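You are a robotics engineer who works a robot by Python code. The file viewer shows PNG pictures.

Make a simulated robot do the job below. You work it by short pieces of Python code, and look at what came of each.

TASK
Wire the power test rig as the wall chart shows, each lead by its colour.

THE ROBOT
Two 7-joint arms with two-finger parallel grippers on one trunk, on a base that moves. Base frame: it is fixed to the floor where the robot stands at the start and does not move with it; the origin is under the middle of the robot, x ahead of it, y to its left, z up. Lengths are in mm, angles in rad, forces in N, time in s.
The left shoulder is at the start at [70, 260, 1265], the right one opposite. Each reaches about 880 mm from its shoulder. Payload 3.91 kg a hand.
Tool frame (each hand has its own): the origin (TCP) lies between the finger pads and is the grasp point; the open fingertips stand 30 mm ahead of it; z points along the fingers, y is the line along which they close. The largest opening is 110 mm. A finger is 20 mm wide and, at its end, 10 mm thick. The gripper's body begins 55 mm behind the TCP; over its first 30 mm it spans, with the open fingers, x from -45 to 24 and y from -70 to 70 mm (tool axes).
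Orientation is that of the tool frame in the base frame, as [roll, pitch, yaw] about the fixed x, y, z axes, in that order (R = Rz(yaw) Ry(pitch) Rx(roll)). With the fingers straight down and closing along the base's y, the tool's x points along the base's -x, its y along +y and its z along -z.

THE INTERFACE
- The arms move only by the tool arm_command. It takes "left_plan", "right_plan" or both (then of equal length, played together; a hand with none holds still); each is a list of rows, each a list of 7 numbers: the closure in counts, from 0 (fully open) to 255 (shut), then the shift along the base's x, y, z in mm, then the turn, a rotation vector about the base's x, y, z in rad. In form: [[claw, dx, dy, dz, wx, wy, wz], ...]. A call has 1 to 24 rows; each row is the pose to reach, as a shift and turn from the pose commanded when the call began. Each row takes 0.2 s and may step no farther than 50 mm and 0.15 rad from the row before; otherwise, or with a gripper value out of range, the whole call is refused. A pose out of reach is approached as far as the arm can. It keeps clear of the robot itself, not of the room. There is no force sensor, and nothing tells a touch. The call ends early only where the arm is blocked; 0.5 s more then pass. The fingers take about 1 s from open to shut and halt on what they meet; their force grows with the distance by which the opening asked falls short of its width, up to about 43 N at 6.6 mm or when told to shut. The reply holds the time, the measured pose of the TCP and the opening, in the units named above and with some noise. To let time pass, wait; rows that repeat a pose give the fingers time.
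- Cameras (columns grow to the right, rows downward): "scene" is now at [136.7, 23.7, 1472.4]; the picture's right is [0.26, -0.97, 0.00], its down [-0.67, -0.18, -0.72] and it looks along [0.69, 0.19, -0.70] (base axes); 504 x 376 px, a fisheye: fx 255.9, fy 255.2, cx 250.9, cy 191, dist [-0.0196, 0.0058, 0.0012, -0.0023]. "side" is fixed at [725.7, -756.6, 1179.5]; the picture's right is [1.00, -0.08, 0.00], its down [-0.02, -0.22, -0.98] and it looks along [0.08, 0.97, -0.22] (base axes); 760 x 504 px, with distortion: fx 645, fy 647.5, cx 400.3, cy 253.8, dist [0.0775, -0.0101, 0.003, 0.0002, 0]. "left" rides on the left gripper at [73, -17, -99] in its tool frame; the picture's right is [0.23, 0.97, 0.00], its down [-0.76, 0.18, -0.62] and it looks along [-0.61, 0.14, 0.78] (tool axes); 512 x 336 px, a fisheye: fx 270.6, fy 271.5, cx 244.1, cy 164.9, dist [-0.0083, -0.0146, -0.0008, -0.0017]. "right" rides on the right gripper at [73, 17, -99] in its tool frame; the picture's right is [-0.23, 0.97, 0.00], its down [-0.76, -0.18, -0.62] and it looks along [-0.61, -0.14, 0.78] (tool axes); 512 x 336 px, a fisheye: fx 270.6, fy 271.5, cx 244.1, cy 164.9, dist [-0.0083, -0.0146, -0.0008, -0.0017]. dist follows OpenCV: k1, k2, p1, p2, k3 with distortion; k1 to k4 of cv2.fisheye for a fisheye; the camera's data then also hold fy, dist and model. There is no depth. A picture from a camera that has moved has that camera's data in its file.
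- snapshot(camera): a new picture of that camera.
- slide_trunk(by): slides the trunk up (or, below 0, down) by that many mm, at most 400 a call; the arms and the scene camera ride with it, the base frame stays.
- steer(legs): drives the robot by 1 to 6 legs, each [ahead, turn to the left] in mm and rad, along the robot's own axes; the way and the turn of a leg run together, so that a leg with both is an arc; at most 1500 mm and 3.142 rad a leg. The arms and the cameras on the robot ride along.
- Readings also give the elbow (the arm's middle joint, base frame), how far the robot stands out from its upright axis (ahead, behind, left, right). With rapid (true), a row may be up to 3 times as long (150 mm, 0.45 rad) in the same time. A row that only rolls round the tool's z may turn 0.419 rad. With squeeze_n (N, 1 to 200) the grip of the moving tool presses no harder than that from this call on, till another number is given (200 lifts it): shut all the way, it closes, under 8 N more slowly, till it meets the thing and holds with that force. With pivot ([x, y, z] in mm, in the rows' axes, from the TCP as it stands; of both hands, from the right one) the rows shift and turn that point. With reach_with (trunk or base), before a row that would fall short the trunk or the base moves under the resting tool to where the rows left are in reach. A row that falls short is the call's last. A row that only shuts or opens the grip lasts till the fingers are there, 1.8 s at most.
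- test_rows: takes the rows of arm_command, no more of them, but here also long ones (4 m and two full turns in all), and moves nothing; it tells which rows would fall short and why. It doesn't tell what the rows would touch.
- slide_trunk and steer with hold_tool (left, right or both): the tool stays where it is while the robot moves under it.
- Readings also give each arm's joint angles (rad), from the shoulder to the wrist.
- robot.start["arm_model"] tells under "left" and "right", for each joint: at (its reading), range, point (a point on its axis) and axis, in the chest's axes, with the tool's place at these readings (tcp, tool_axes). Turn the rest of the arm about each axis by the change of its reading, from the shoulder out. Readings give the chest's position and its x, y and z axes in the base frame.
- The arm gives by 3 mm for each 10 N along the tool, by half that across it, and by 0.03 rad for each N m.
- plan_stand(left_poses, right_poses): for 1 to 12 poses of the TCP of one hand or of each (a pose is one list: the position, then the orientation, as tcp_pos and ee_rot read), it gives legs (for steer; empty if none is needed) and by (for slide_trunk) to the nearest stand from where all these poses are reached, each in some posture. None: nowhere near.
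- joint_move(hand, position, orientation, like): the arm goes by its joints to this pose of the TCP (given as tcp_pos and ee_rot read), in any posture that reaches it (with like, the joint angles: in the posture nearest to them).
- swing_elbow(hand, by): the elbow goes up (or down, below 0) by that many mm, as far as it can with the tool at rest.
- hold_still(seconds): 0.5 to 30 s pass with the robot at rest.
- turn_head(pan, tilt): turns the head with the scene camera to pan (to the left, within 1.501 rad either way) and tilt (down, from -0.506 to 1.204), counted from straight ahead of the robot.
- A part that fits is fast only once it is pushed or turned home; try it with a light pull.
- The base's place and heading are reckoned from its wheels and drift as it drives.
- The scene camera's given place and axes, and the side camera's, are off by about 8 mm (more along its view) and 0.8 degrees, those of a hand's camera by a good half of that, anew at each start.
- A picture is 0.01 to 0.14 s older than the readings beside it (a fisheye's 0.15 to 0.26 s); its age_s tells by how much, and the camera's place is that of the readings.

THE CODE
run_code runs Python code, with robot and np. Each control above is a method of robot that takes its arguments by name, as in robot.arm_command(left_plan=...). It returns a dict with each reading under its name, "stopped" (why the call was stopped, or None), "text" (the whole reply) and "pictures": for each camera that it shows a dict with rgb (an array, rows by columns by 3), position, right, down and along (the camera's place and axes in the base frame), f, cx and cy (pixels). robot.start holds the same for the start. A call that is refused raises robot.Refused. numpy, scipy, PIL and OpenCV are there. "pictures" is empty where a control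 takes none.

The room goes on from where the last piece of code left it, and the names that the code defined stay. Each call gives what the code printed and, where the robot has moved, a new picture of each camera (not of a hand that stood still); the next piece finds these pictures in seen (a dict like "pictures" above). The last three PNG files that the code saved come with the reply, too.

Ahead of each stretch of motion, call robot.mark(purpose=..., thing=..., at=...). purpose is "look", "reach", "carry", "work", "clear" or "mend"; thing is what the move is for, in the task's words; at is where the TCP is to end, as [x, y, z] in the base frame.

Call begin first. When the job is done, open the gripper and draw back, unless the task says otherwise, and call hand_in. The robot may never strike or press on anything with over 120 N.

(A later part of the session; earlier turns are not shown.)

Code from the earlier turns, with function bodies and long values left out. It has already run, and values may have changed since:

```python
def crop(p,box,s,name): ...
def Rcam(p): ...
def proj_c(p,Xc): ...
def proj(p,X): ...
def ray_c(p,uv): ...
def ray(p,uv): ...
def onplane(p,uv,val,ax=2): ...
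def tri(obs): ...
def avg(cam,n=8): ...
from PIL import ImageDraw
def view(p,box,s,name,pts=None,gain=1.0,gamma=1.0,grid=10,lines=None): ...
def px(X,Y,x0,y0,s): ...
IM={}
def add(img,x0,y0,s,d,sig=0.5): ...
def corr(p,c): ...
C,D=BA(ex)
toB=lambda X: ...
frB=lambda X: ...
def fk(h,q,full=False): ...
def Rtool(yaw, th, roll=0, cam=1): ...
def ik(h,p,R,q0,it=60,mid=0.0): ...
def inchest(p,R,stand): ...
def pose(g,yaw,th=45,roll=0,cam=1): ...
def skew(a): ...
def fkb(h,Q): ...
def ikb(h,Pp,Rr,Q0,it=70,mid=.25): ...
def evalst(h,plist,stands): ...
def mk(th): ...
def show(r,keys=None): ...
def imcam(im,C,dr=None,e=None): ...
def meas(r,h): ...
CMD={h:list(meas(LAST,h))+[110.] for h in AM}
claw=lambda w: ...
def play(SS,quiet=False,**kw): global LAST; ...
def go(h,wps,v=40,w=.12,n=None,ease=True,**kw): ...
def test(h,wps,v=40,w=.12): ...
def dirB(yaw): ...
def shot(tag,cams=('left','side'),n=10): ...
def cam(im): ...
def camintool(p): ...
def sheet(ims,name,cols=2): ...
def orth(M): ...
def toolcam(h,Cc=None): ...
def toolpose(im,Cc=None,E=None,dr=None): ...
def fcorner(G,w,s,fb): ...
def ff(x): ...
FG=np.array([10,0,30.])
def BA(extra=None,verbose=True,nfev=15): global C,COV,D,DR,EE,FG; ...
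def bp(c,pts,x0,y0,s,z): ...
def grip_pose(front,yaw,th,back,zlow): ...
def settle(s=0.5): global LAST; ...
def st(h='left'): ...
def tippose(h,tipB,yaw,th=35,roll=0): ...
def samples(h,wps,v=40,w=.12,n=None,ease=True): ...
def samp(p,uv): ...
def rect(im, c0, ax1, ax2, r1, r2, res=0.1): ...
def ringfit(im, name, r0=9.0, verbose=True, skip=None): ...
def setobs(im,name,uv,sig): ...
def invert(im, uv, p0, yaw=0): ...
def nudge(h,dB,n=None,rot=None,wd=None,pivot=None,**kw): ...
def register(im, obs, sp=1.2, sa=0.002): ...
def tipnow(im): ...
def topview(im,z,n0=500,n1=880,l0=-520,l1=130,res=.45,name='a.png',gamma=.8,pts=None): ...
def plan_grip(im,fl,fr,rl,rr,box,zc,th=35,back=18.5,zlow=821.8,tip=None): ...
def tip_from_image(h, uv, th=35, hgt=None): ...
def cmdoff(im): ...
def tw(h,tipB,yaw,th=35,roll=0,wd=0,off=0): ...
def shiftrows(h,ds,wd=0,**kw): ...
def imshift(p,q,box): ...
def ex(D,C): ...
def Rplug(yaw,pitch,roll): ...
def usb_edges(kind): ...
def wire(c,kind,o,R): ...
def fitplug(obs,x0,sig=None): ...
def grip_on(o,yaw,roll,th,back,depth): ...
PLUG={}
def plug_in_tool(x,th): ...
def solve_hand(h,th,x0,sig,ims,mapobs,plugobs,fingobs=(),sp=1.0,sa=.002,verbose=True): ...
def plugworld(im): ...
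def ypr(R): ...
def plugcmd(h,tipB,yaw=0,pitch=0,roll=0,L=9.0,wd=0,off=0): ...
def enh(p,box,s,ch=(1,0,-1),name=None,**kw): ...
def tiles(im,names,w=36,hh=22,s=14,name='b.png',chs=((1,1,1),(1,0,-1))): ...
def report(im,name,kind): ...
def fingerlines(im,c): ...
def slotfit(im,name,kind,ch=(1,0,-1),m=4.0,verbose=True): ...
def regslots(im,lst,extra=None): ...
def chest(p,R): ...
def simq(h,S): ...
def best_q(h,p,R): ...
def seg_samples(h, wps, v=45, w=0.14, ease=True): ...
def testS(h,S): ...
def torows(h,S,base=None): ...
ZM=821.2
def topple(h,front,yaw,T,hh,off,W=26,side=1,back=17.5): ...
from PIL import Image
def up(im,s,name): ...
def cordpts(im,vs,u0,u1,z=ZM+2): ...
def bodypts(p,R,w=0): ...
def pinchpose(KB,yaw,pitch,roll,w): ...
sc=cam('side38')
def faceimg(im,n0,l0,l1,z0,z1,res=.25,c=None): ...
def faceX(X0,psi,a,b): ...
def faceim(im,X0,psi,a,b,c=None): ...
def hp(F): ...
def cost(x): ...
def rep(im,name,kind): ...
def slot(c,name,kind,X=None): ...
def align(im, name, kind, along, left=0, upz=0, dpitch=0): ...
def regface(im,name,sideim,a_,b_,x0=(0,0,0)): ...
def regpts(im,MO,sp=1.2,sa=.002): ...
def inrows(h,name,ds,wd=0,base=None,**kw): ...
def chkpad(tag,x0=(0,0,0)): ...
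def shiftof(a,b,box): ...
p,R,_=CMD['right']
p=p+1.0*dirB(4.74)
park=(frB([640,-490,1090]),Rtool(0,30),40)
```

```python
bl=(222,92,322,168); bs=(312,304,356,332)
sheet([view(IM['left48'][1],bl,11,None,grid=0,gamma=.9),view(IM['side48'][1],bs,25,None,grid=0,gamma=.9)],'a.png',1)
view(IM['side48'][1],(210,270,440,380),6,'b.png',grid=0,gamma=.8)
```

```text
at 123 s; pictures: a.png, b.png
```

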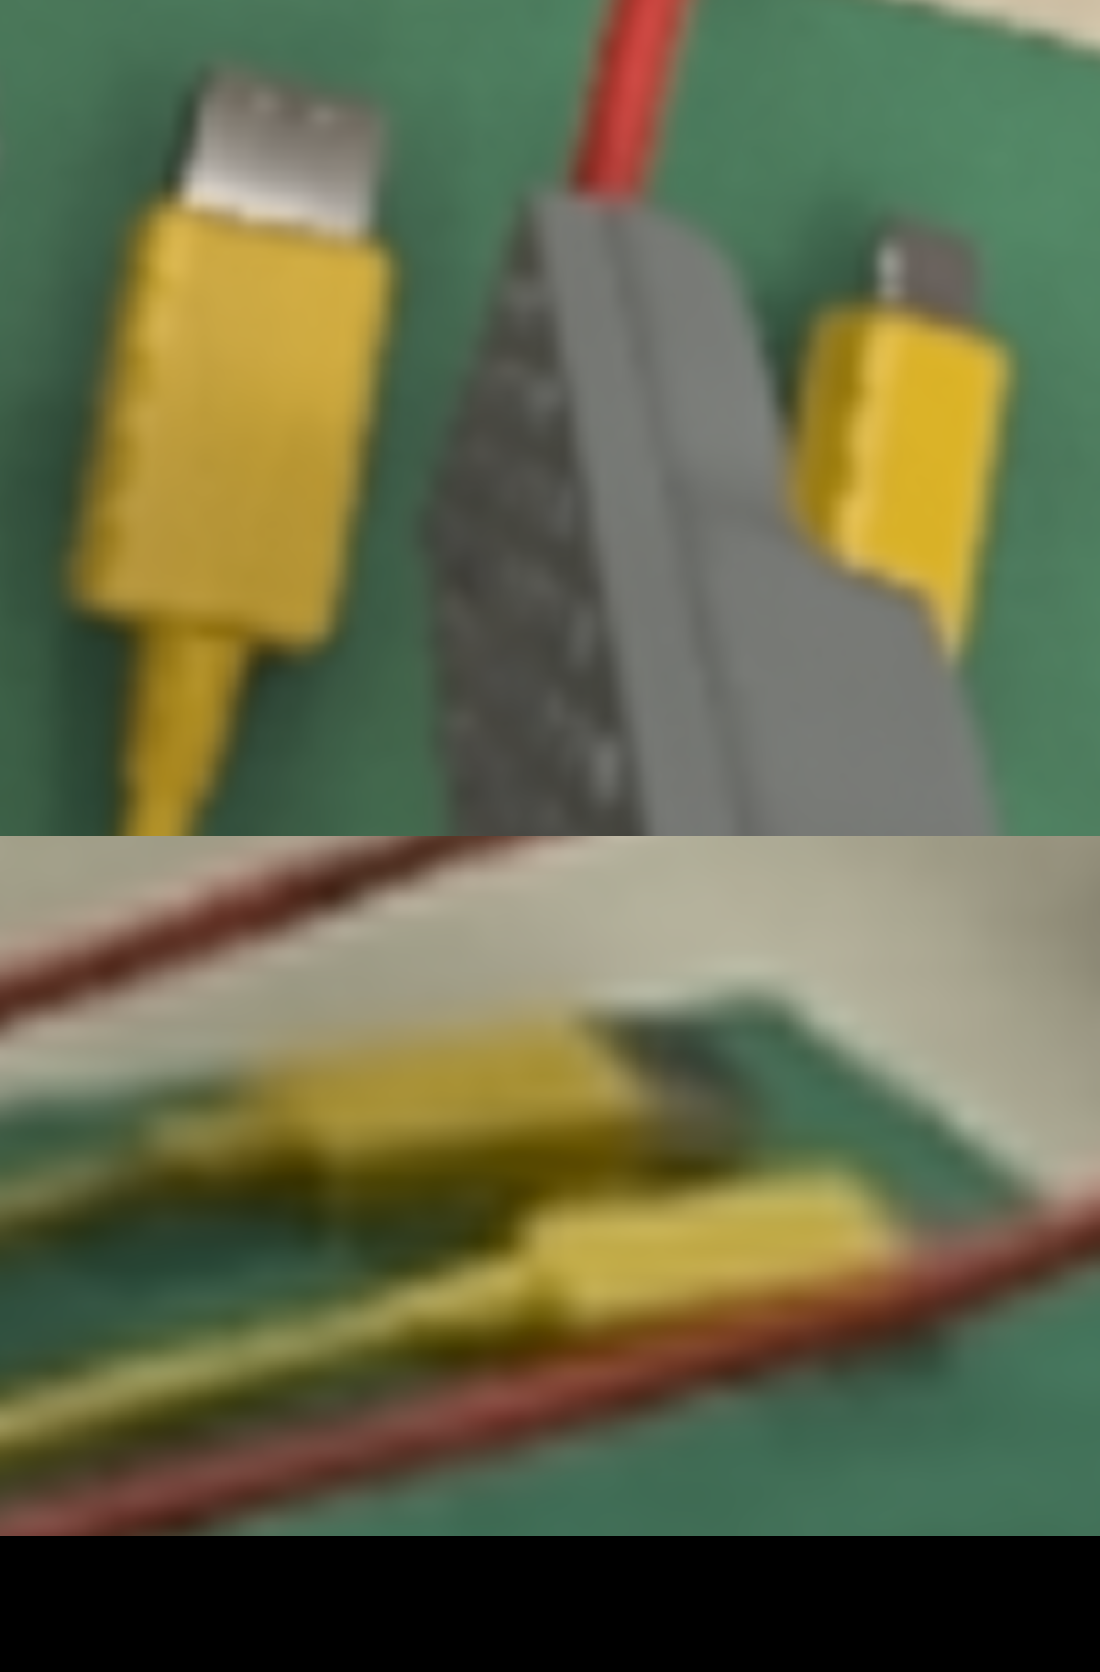

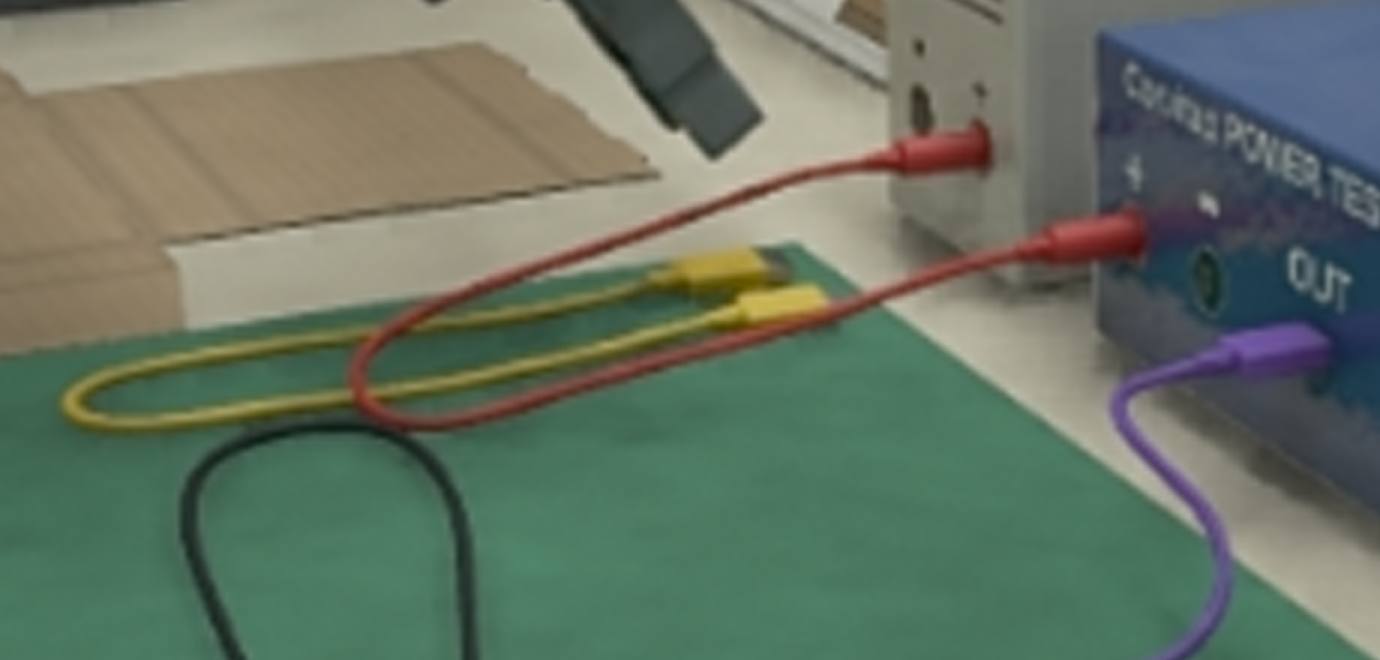

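```python
BL=(222,92,11); BS=(312,304,25)
for n_ in ('Sm',):
    pass
obs=[('left48',BL,(0,7.3,3.6),(160,195),.6),('left48',BL,(0,-7.5,3.7),(398,250),.5),('left48',BL,(-24.8,-7.5,3.5),(330,655),.5),('left48',BL,(-24.8,7.5,-3.5),(68,605),.5),('left48',BL,(0,7.5,-3.5),(140,212),.8),
('left48',BL,(9,5.5,1.2),(212,62),.6),('left48',BL,(9,-5.5,1.2),(385,102),.6),('left48',BL,(0,6,2),(186,198),.7),('left48',BL,(0,-6,2),(366,240),.7),
('side48',BS,(0,7.4,3.7),(580,1012-836),.5),('side48',BS,(0,-7.4,3.7),(648,1118-836),.6),('side48',BS,(-24.8,-7.4,3.7),(330,1165-836),.7),('side48',BS,(-24.8,7.4,3.7),(255,1075-836),.7)]
xA=fitplug(obs,[790,60,826,0,0,10])
c=cam('left48')
sheet([view(IM['left48'][1],bl,9,None,grid=0,gamma=.9,lines=wire(c,'A',frB(xA[:3]),Rplug(*xA[3:]))),view(IM['side48'][1],bs,20,None,grid=0,gamma=.9,lines=wire(sc,'A',frB(xA[:3]),Rplug(*xA[3:])))],'a.png',1)
# red left leg: side pixels onto the hand camera's plane of the cord
def on_curve(imA,uvA,imB,uvB):
    cA=cam(imA); out=[]
    for u in uvA:
        r=ray(cA,u)[0]; ts=np.arange(300,1600,.25); X=cA['position']+ts[:,None]*r; U=proj(cam(imB),X)
        dd=np.min(np.linalg.norm(U[:,None,:]-uvB[None],axis=2),axis=1); k=dd.argmin(); out.append(np.r_[toB(X[k]),dd[k]])
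    return np.array(out)
kp=np.array([(294,52),(289,68),(283,88),(279,108),(273,135),(268,160),(263.5,190),(261,218)]); tt=np.linspace(0,7,200); uvB=np.c_[np.interp(tt,range(8),kp[:,0]),np.interp(tt,range(8),kp[:,1])]
print(on_curve('side48',[px(X,Y,210,270,6) for X,Y in[(850,165),(800,177),(750,195),(700,212),(650,230),(600,248),(550,264)]],'left48',uvB))
# charger face
ims=[]
for im,c_ in (('side37',None),('right41',None),('left38',None)):
    F=faceim(im,(D['V5']+D['V9'])/2,0,np.arange(55,-55,-.14),np.arange(45,-10,-.14)); I=Image.fromarray(np.clip(F,0,255).astype(np.uint8)); d=ImageDraw.Draw(I)
    for z in (0,11,22,27,36): d.line([0,(45-z)/.14,800,(45-z)/.14],fill=(255,0,255))
    ims.append(I)
sheet(ims,'b.png',1)
```

```text
plug [790.43  59.91 826.9    0.76   2.31   7.31] +- [0.25 0.21 0.9  0.82 2.76 4.31] 
 res [ 1.3  1.3 -0.4 -0.  -0.7 -2.7  0.8 -2.   0.  -0.2  0.1  1.4 -0.9  0.8 -0.4  1.4 -0.1  0.8  1.1 -0.3  1.7 -1.9  0.8 -0.7  0.8 -0.2]
[[811.79  43.69 859.43   0.28]
 [796.33  44.55 857.58   0.2 ]
 [780.57  44.29 854.3    0.36]
 [765.03  44.1  851.35   0.18]
 [749.34  42.93 848.45   0.17]
 [733.7   41.31 845.75   0.41]
 [718.64  40.75 843.34   6.73]]
at 123 s; pictures: a.png, b.png
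```

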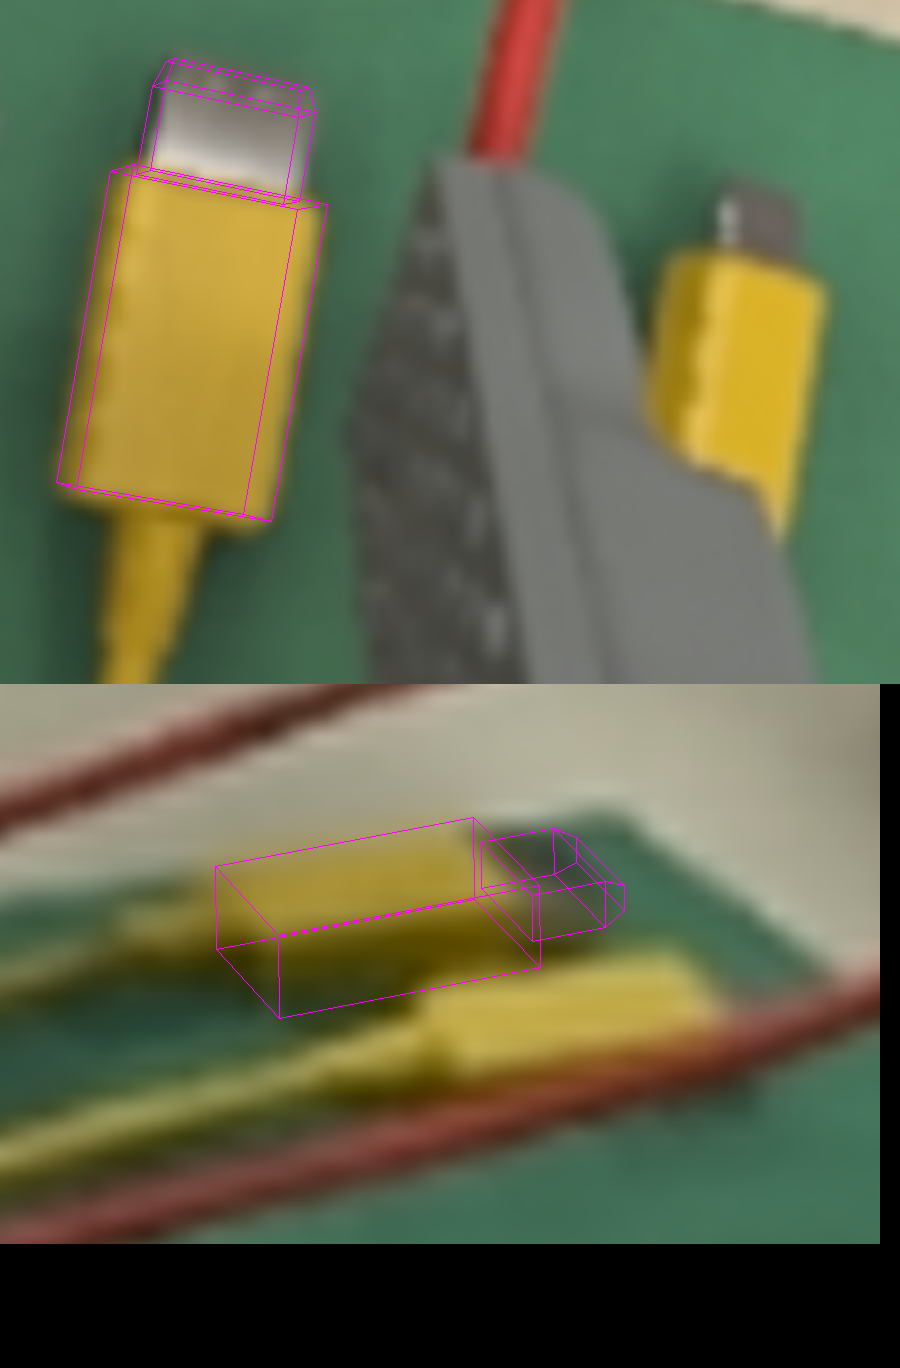

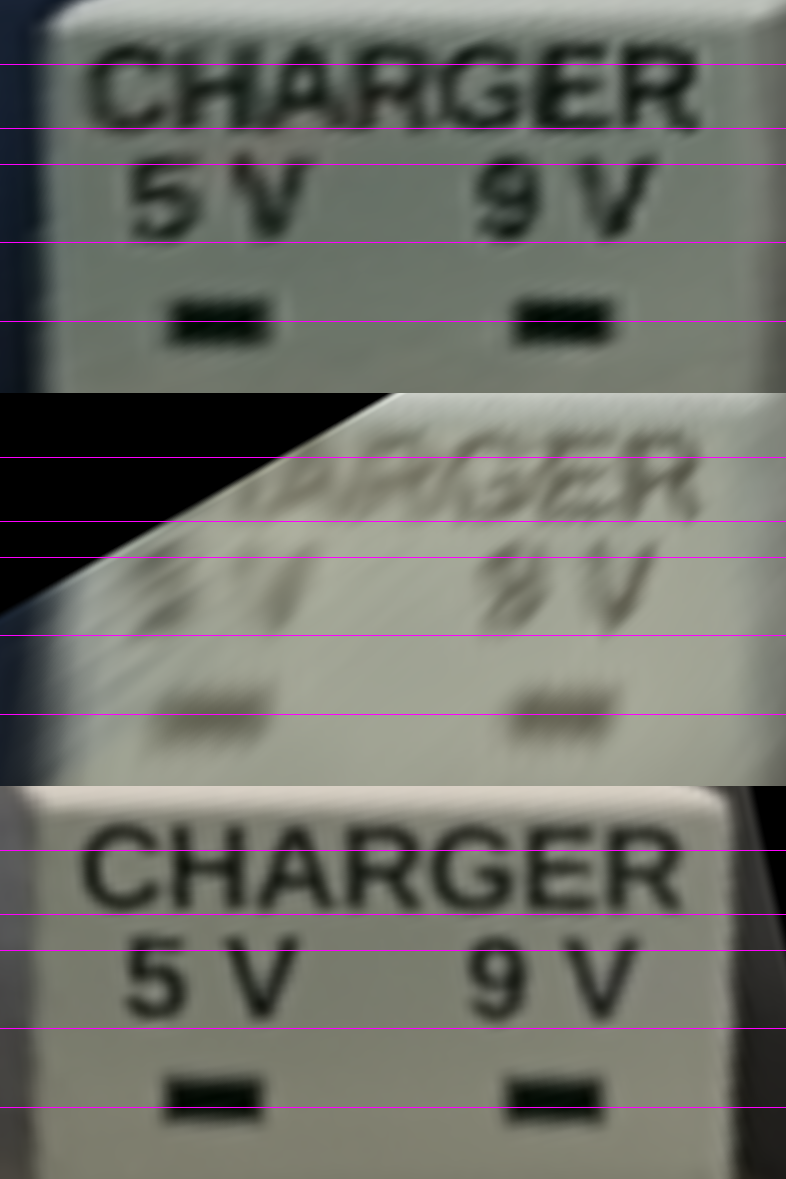

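```python
t,R=toolpose('left48'); off=CMD['left'][0]-t; print('off',toB(off))
oA=frB([790.6,59.9,826.2]); pg,Rg=grip_on(oA,0.8,5,35,19.5,2.6); pg=pg+off; print(toB(pg))
for s_ in(-1,1): print('outer low corner z',(pg-off+Rg@np.array([-FG[0],s_*19,FG[2]]))[2]-ZM)
wg=[(pg+frB([0,13,22]),Rtool(0.4,35,1),22),(pg+frB([0,10,12]),Rtool(0.8,35,3),22),(pg+frB([0,0.5,9]),Rg,22),(pg,Rg,22)]
robot.mark(purpose='reach',thing='yellow lead, big plug',at=pg.round(0).tolist())
go('left',wg,n=7); settle(); st('left'); shot('49')
c=cam('left49')
sheet([view(IM['left49'][1],(205,70,305,170),8,None,grid=0,gamma=.9,lines=wire(c,'A',oA,Rplug(.8,0,7))),view(IM['side49'][1],(295,280,365,335),14,None,grid=0,gamma=.8)],'a.png')
```

```text
off [ 0.13  0.96 -1.18]
[762.48  58.13 851.82]
outer low corner z 4.065852897166906
outer low corner z 0.7539346727558041
left t 125.1 tcpB [761.42  57.9  853.8 ] err [-1.06 -0.23  1.98] deg [ 0.09 -0.28 -0.07] w 21.6 q [1.002, 0.831, -1.927, 1.744, -0.368, -1.028, -0.89] chest z 1379.2
left tcpB [761.42  57.9  853.8 ] err [-1.06 -0.23  1.98] deg [ 0.08 -0.39 -0.07] w 21.6 q [1.002, 0.831, -1.927, 1.744, -0.367, -1.028, -0.892]
at 126 s; pictures: scene, right, left, side, a.png
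```

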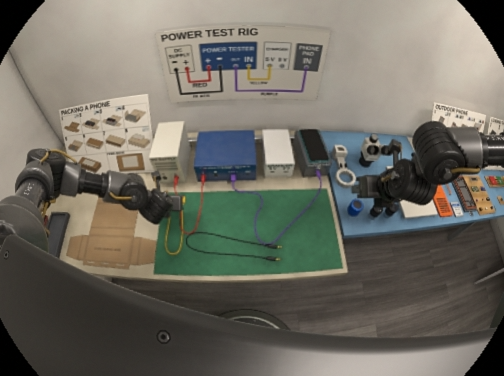

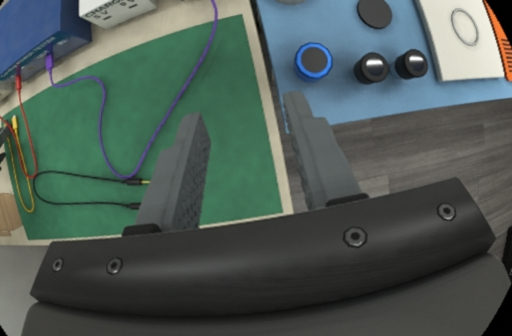

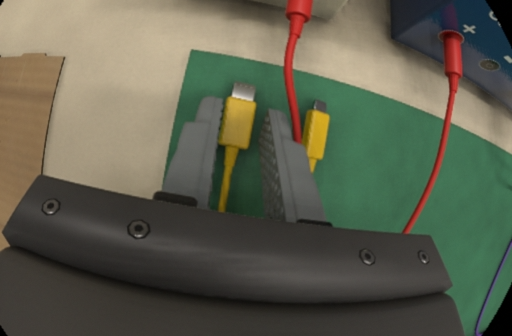

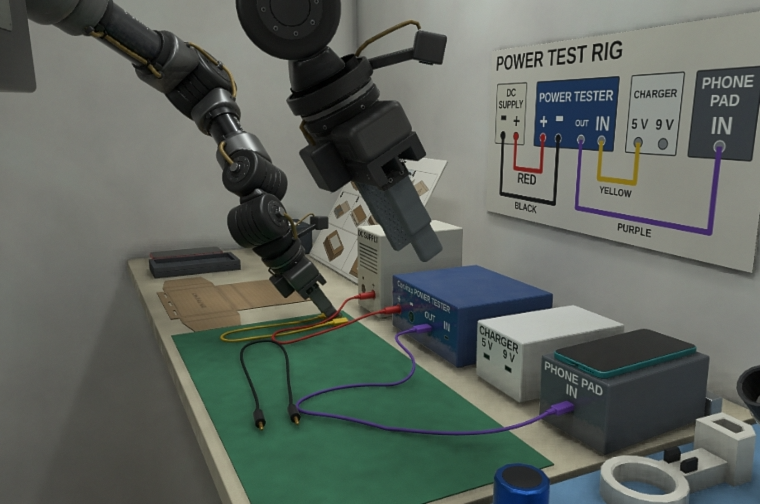

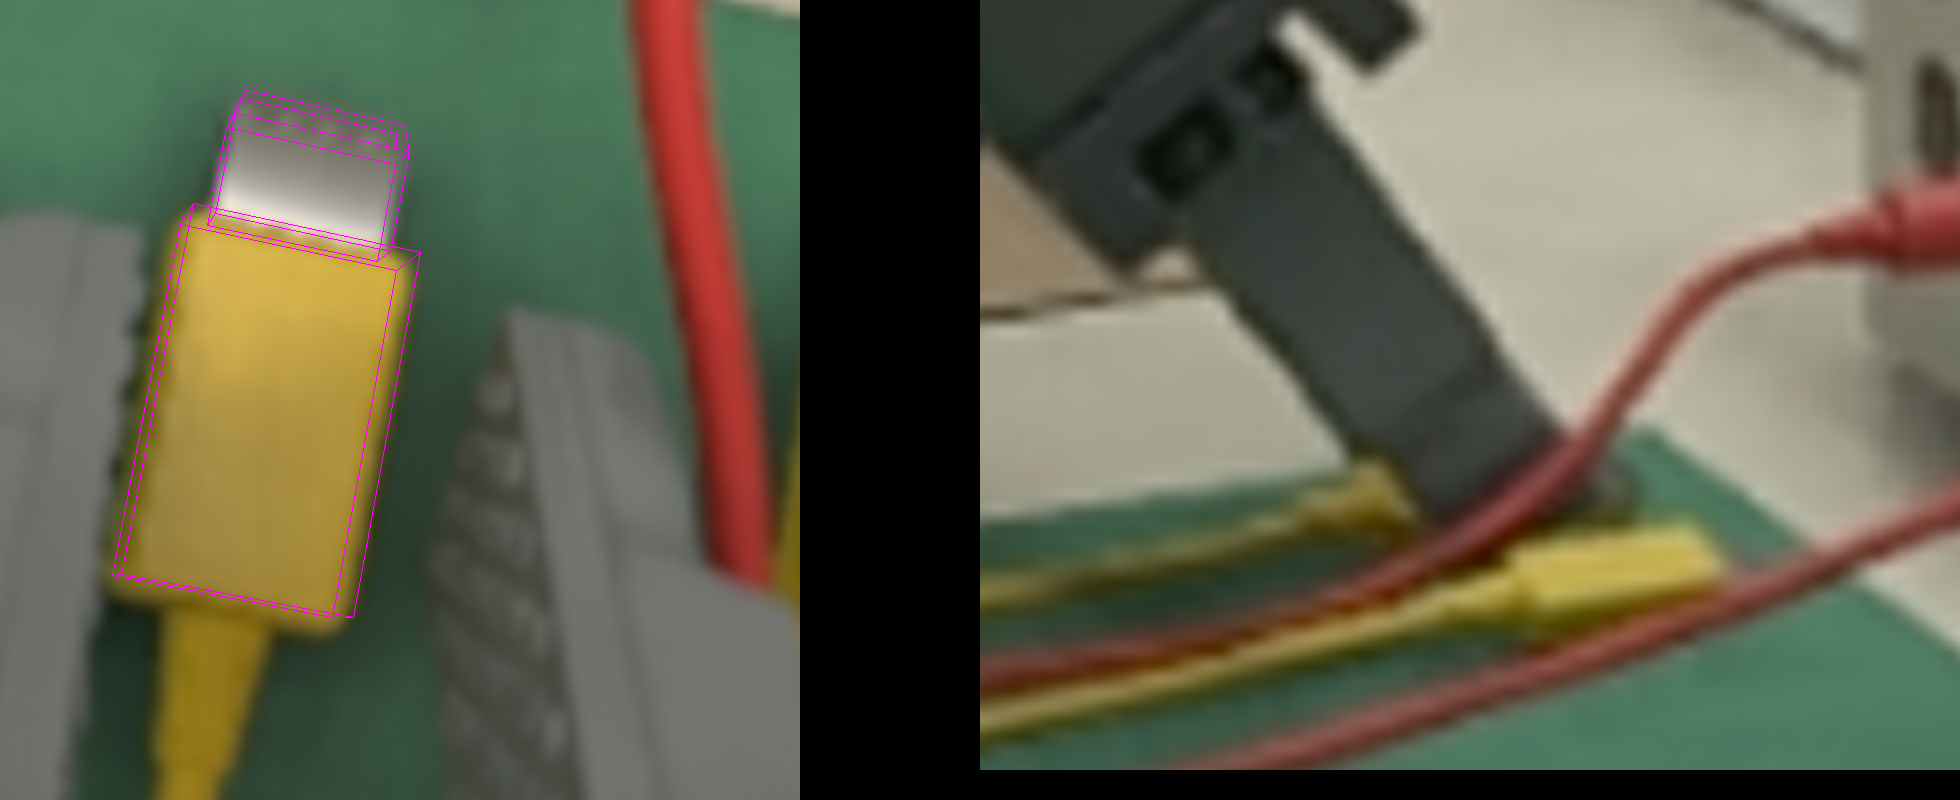

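```python
pg2=pg+frB([-.3,1.3,0.2])
r=play({'left':[(pg2,Rg,18.5),(pg2,Rg,0)]})
shot('50')
c=cam('left50')
sheet([view(IM['left50'][1],(205,70,305,170),8,None,grid=0,gamma=.9),view(IM['side50'][1],(295,280,365,335),14,None,grid=0,gamma=.8)],'a.png')
PLUG['left']=dict(x=np.array([27.9,0,-27.0,0,0,0.]),th=35)
wy=[(pg2+frB([-3,8,22]),Rtool(0,35,2),0),(frB([690,72,915]),Rtool(-3,35),0),(frB([590,30,965]),Rtool(-25,35),0),(frB([535,-100,1020]),Rtool(-55,35),0),(frB([535,-250,1070]),Rtool(-70,35),0)]
test('left',wy,45,.13); print(np.array([np.round(q[0],2) for q in simq('left',samples('left',wy,45,.13))]))
```

```text
left t 126.3 tcpB [760.84  57.81 853.6 ] err [-1.33 -1.62  1.58] deg [-0.13  0.08 -0.12] w 14.7 q [1.002, 0.833, -1.922, 1.744, -0.379, -1.019, -0.887] chest z 1379.1
15 left hand would fall short: row 8, 9, 10, 11, 12, 13, 14, 15 (row 8: joint 4 at its end (1 is at the shoulder); short by 7.0 mm and 0.035 rad; another posture of the arm reaches the last pose; with reach_with the robot looks for a place from which the rows are in reach)
[[ 1.01  0.92 -1.9   1.82 -0.33 -0.98 -0.94]
 [ 0.99  1.   -1.89  1.97 -0.28 -1.03 -1.  ]
 [ 0.95  1.07 -1.9   2.12 -0.15 -1.11 -1.14]
 [ 0.86  1.13 -1.92  2.25  0.15 -1.15 -1.49]
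 [ 0.68  1.15 -1.87  2.35  0.51 -1.13 -1.96]
 [ 0.58  1.14 -1.8   2.43  0.59 -1.12 -2.2 ]
 [ 0.61  1.12 -1.8   2.48  0.47 -1.14 -2.21]
 [ 0.73  1.08 -1.86  2.51  0.3  -1.17 -2.12]
 [ 0.95  0.98 -2.03  2.51  0.14 -1.2  -1.95]
 [ 1.19  0.81 -2.24  2.51  0.05 -1.24 -1.74]
 [ 1.42  0.54 -2.47  2.51  0.06 -1.27 -1.5 ]
 [ 1.66  0.18 -2.57  2.51 -0.13 -1.22 -0.96]
 [ 1.8  -0.03 -2.55  2.51 -0.25 -1.1  -0.67]
 [ 1.86 -0.08 -2.46  2.46 -0.36 -0.98 -0.56]
 [ 1.85 -0.07 -2.37  2.43 -0.47 -0.92 -0.52]]
at 126 s; pictures: scene, left, side, a.png
```

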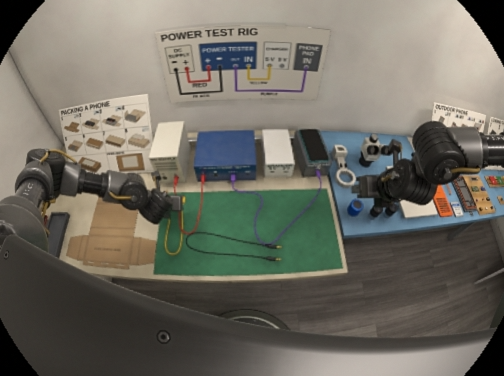

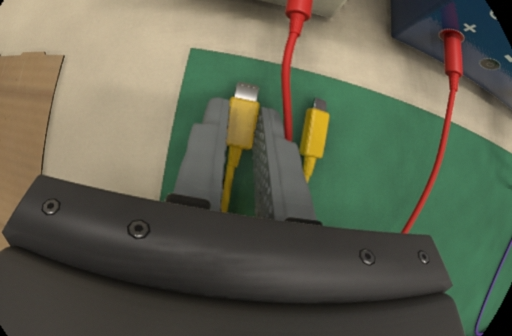

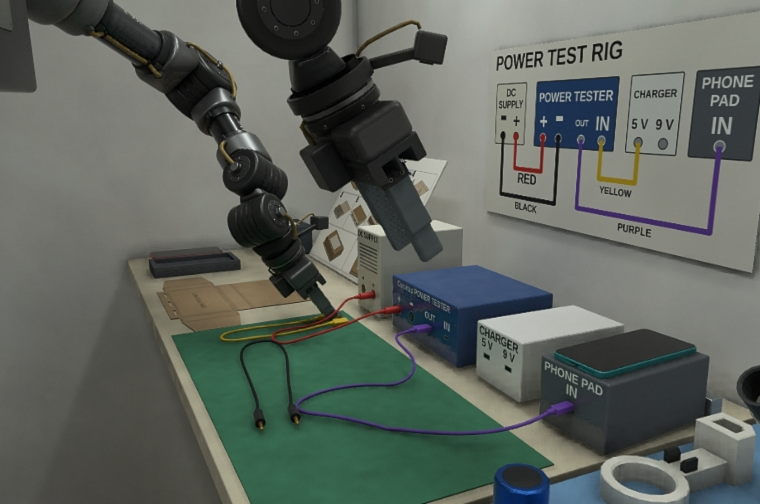

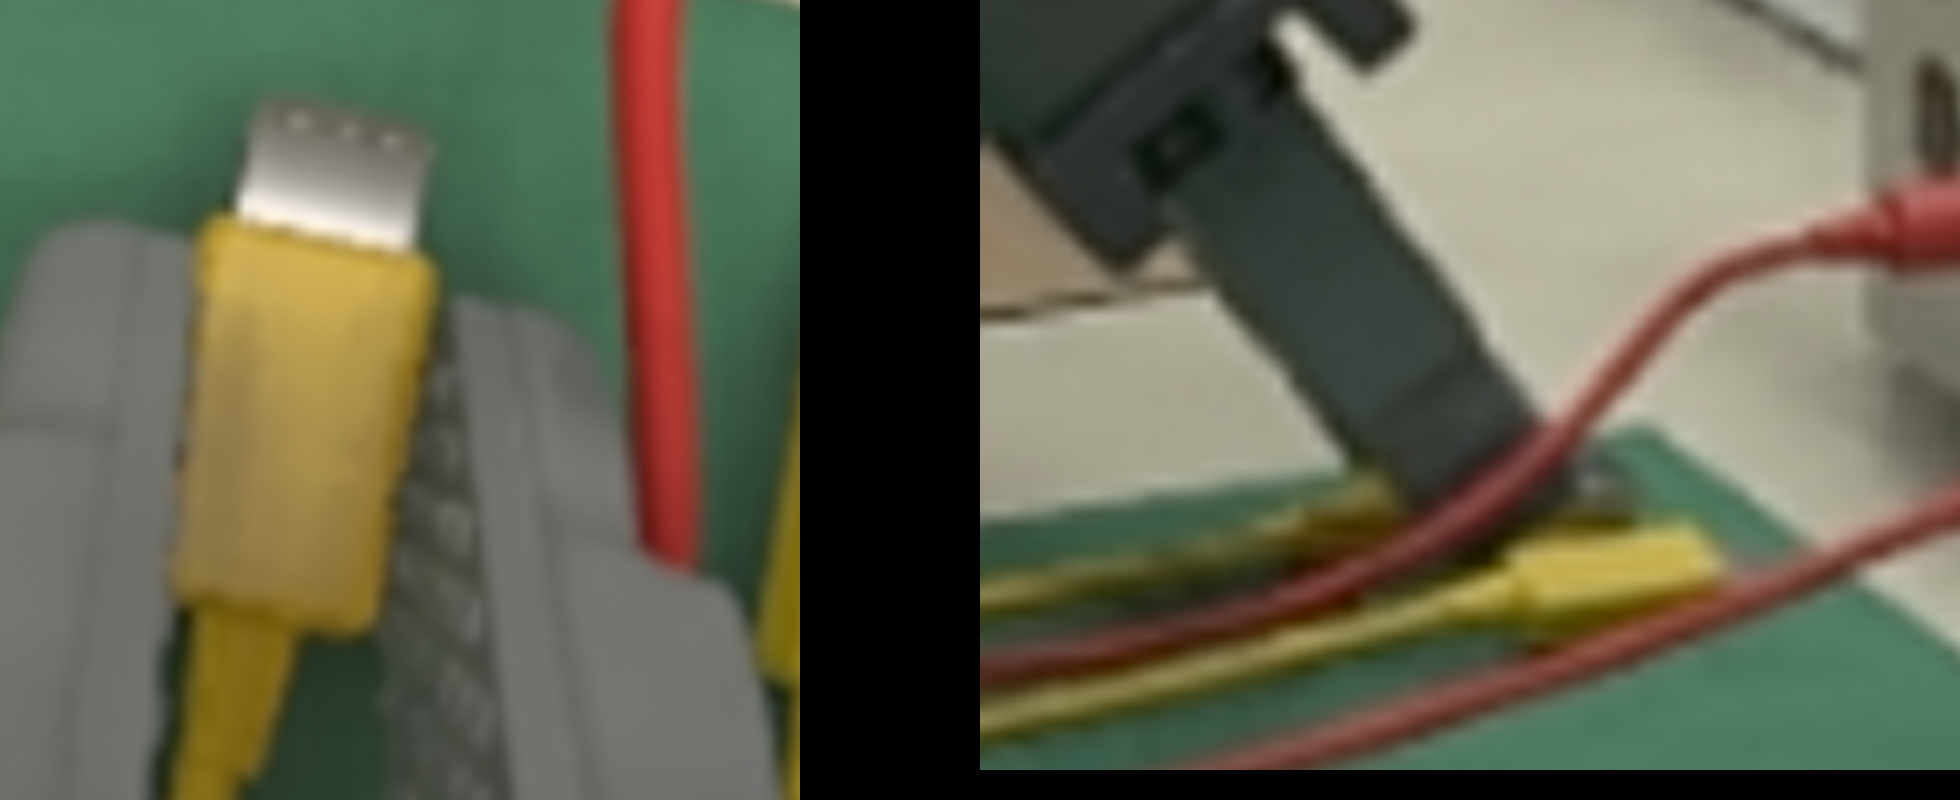

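```python
wy=[(pg2+frB([-3,8,22]),Rtool(0,35,2),0),(frB([690,70,895]),Rtool(-8,35),0),(frB([600,15,915]),Rtool(-35,33),0),(frB([555,-110,950]),Rtool(-65,33),0),(frB([545,-280,1010]),Rtool(-75,35),0)]
test('left',wy,45,.13); print(np.array([np.round(q[0],2) for q in simq('left',samples('left',wy,45,.13))]))
B=bodypts(*wy[-1][:2]); print(B.min(0),B.max(0)); B=bodypts(*CMD['right'][:2],40); print(B.min(0),B.max(0))
```

```text
16 every row is in reach
[[ 1.01  0.92 -1.9   1.82 -0.33 -0.98 -0.94]
 [ 0.98  1.01 -1.94  1.96 -0.15 -1.01 -1.12]
 [ 0.92  1.07 -1.98  2.07  0.09 -1.02 -1.4 ]
 [ 0.85  1.1  -1.98  2.14  0.23 -1.   -1.62]
 [ 0.79  1.11 -1.96  2.2   0.28 -0.97 -1.79]
 [ 0.76  1.11 -1.93  2.24  0.26 -0.95 -1.9 ]
 [ 0.76  1.08 -1.91  2.27  0.17 -0.94 -1.94]
 [ 0.79  1.05 -1.88  2.29  0.04 -0.92 -1.94]
 [ 0.83  0.99 -1.86  2.31 -0.11 -0.92 -1.91]
 [ 0.88  0.91 -1.85  2.32 -0.26 -0.92 -1.84]
 [ 0.94  0.81 -1.84  2.34 -0.41 -0.95 -1.72]
 [ 1.02  0.68 -1.85  2.34 -0.57 -0.97 -1.54]
 [ 1.1   0.53 -1.86  2.32 -0.72 -0.96 -1.33]
 [ 1.18  0.39 -1.86  2.28 -0.83 -0.92 -1.16]
 [ 1.23  0.29 -1.84  2.24 -0.89 -0.89 -1.06]
 [ 1.25  0.24 -1.82  2.21 -0.92 -0.87 -1.02]]
[ 448.99 -320.17  979.69] [ 609.54  -88.99 1243.47]
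[ 471.7  -560.   1059.02] [ 681.04 -420.   1331.51]
at 126 s; pictures: scene, side
```

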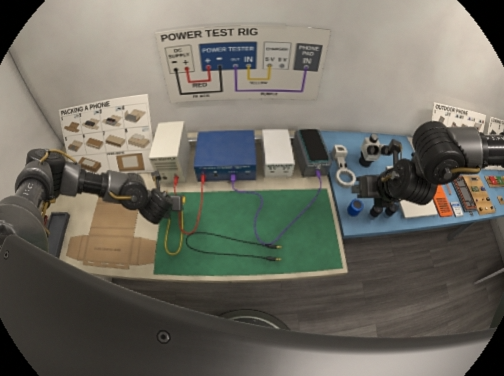

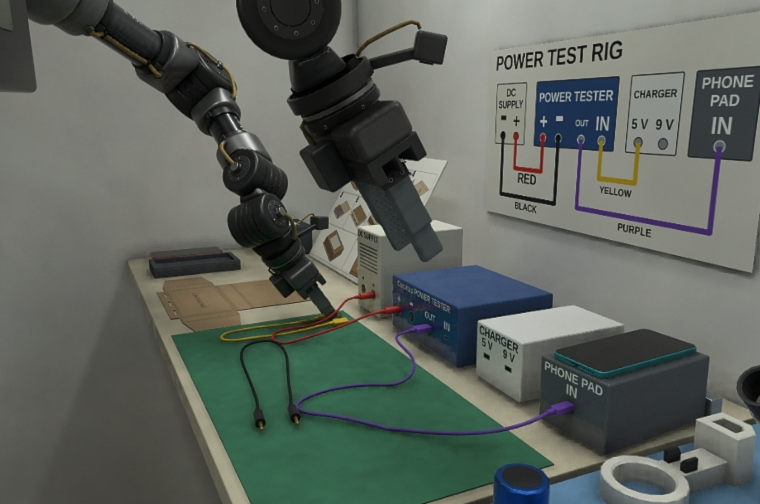

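```python
robot.mark(purpose='carry',thing='yellow lead, big plug (draw the lead out from under the red one, on to charger 5 V)',at=wy[-1][0].round(0).tolist())
go('left',wy,v=38,w=.13)
shot('51',cams=('left','side','scene','right'))
view(IM['side51'][1],(150,200,480,470),4.2,'a.png',grid=0,gamma=.8); view(IM['scene51'][1],(130,150,340,290),6.5,'b.png',grid=0,gamma=.8)
```

```text
left t 130.3 tcpB [ 544.87 -278.74 1010.1 ] err [-0.13  1.26  0.1 ] deg [-0.02  0.27 -0.04] w 14.7 q [1.463, 0.159, -2.105, 2.217, -0.632, -0.843, -0.972] chest z 1378.1
at 130 s; pictures: scene, left, side, a.png, b.png
```

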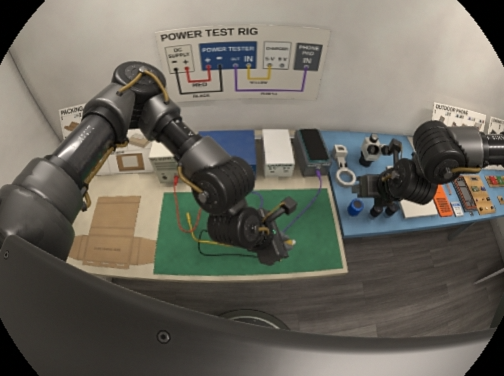

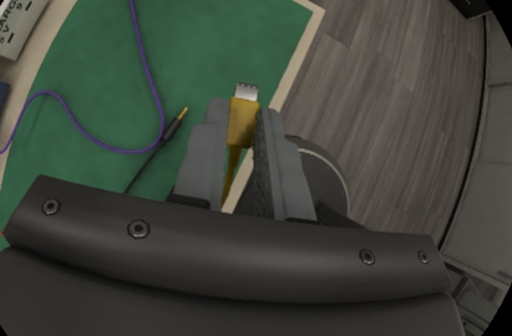

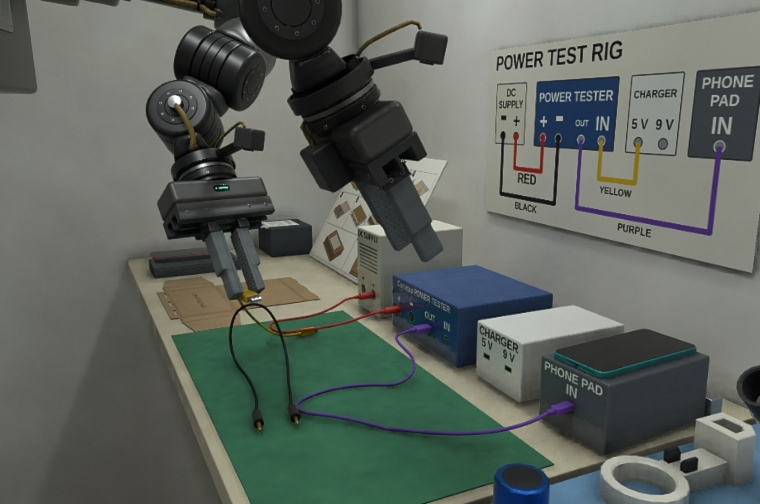

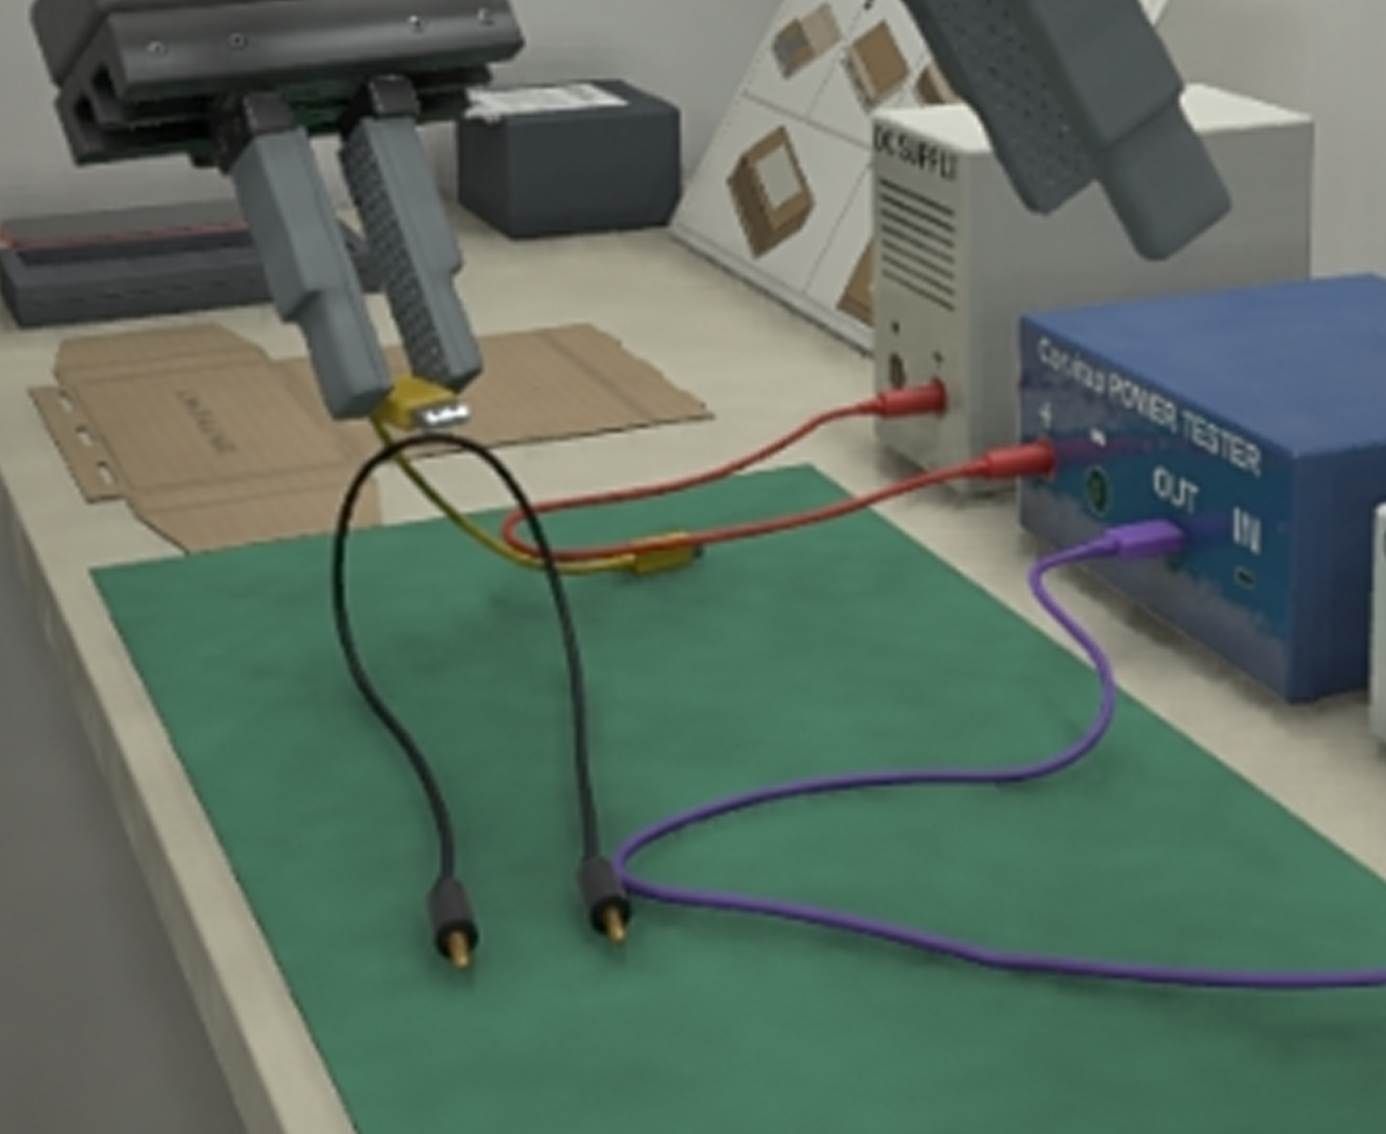

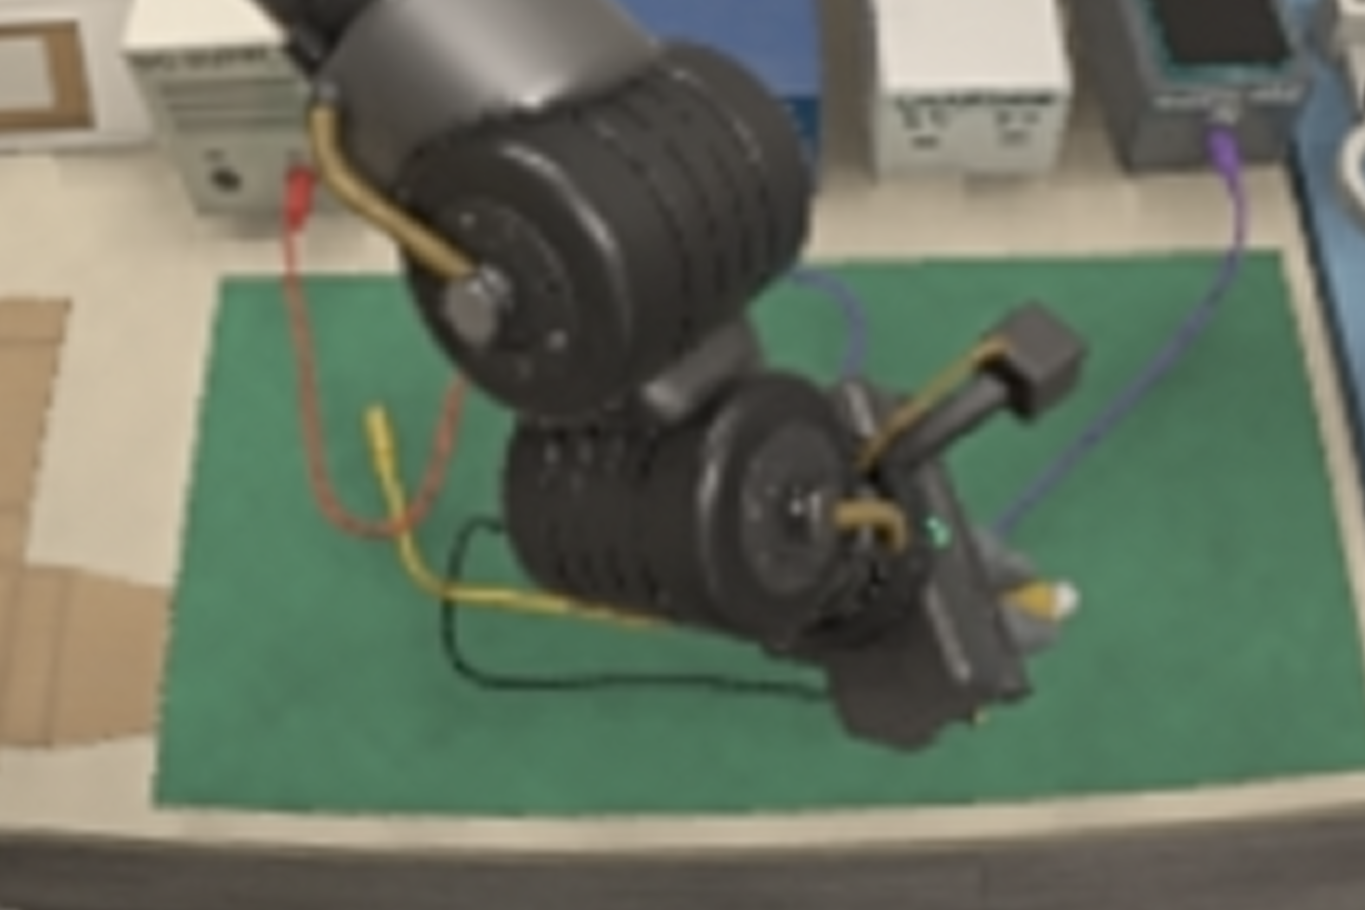

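```python
cs=cam('scene51')
S_=lambda X,Y:px(X,Y,150,200,4.2); N_=lambda X,Y:px(X,Y,130,150,6.5)
for nm,a,b in [('yC nose',S_(700,550),N_(374,405)),('yC rear',S_(635,558),N_(385,470)),('red cross',S_(530,552),N_(400,528)),('black cross',S_(392,452),N_(448,593)),('yA nose',S_(445,412),N_(1075,597))]:
    X,e=tri([(sc,a),(cs,b)]); print(nm,toB(X),e)
wy2=[(frB([555,-380,950]),Rtool(-85,35),0),(frB([565,-490,900]),Rtool(-90,35),0)]
test('left',wy2,38,.13); print(np.array([np.round(q[0],2) for q in simq('left',samples('left',wy2,38,.13))]))
Br=bodypts(*CMD['right'][:2],40)
for w_ in samples('left',wy2,38,.13): print(np.linalg.norm(bodypts(*w_[:2])[:,None]-Br[None],axis=2).min().round(),end=' ')
```

```text
yC nose [730.14  -2.96 825.26] [[0.3, -0.2], [-0.0, 0.2]]
yC rear [696.24 -12.87 828.19] [[-2.2, 1.2], [0.1, -1.2]]
red cross [654.42 -26.29 842.93] [[-0.5, 0.3], [0.0, -0.3]]
black cross [597.48 -63.03 899.87] [[-0.4, 0.2], [0.0, -0.2]]
yA nose [ 554.7  -316.55  986.44] [[-0.3, 0.1], [0.0, -0.1]]
8 every row is in reach
[[ 1.4   0.16 -2.05  2.14 -0.64 -0.81 -1.07]
 [ 1.32  0.13 -2.    2.01 -0.61 -0.73 -1.23]
 [ 1.26  0.09 -1.97  1.88 -0.6  -0.66 -1.36]
 [ 1.21  0.03 -1.93  1.74 -0.59 -0.59 -1.46]
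 [ 1.16 -0.03 -1.9   1.58 -0.58 -0.53 -1.56]
 [ 1.11 -0.11 -1.88  1.42 -0.58 -0.45 -1.65]
 [ 1.08 -0.17 -1.85  1.28 -0.58 -0.4  -1.72]
 [ 1.05 -0.2  -1.82  1.21 -0.59 -0.38 -1.77]]
98.0 74.0 55.0 40.0 44.0 45.0 50.0 41.0
at 130 s; pictures: scene, side
```

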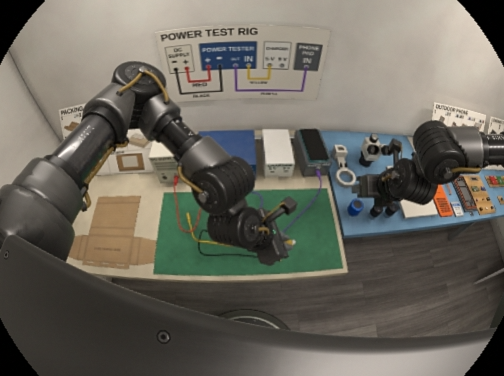

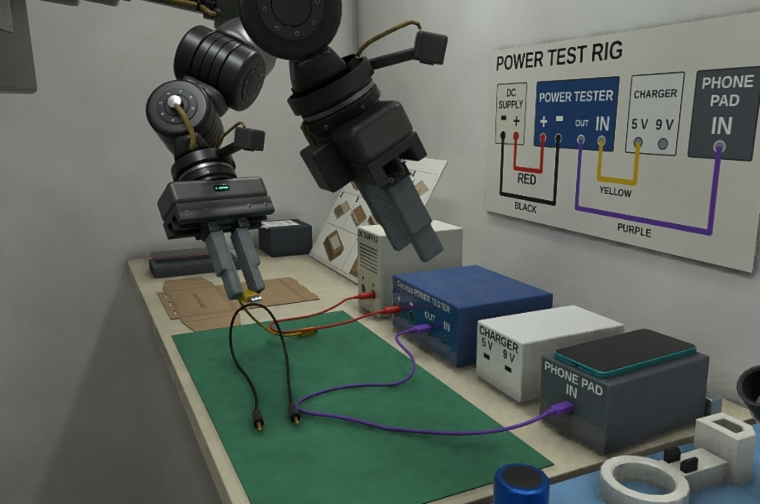

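```python
SLs=samples('left',wy2,30,.13); SRs=samples('right',[(frB([650,-620,1135]),CMD['right'][1],40)],n=5); SRs+=[SRs[-1]]*(len(SLs)-len(SRs))
robot.mark(purpose='mend',thing='yellow lead (draw it out from under the red and black loops)',at=wy2[-1][0].round(0).tolist())
play({'left':SLs,'right':SRs}); settle()
shot('52',cams=('left','side','scene'))
view(IM['side52'][1],(150,230,480,500),4.2,'a.png',grid=0,gamma=.8); view(IM['scene52'][1],(130,150,340,290),6.5,'b.png',grid=0,gamma=.8)
```

```text
left t 132.9 tcpB [ 564.47 -490.87  900.3 ] err [-0.53 -0.87  0.3 ] deg [-0.24 -0.03  0.21] w 14.7 q [1.178, -0.262, -2.065, 1.223, -0.45, -0.297, -1.55] chest z 1380.0
right t 132.9 tcpB [ 649.88 -621.42 1134.  ] err [-0.12 -1.42 -1.  ] deg [-0.08  0.03  0.21] w 40.2 q [1.922, 0.949, -2.135, 2.105, -0.881, -0.358, -0.763] chest z 1380.0
at 133 s; pictures: scene, right, left, side, a.png, b.png
```

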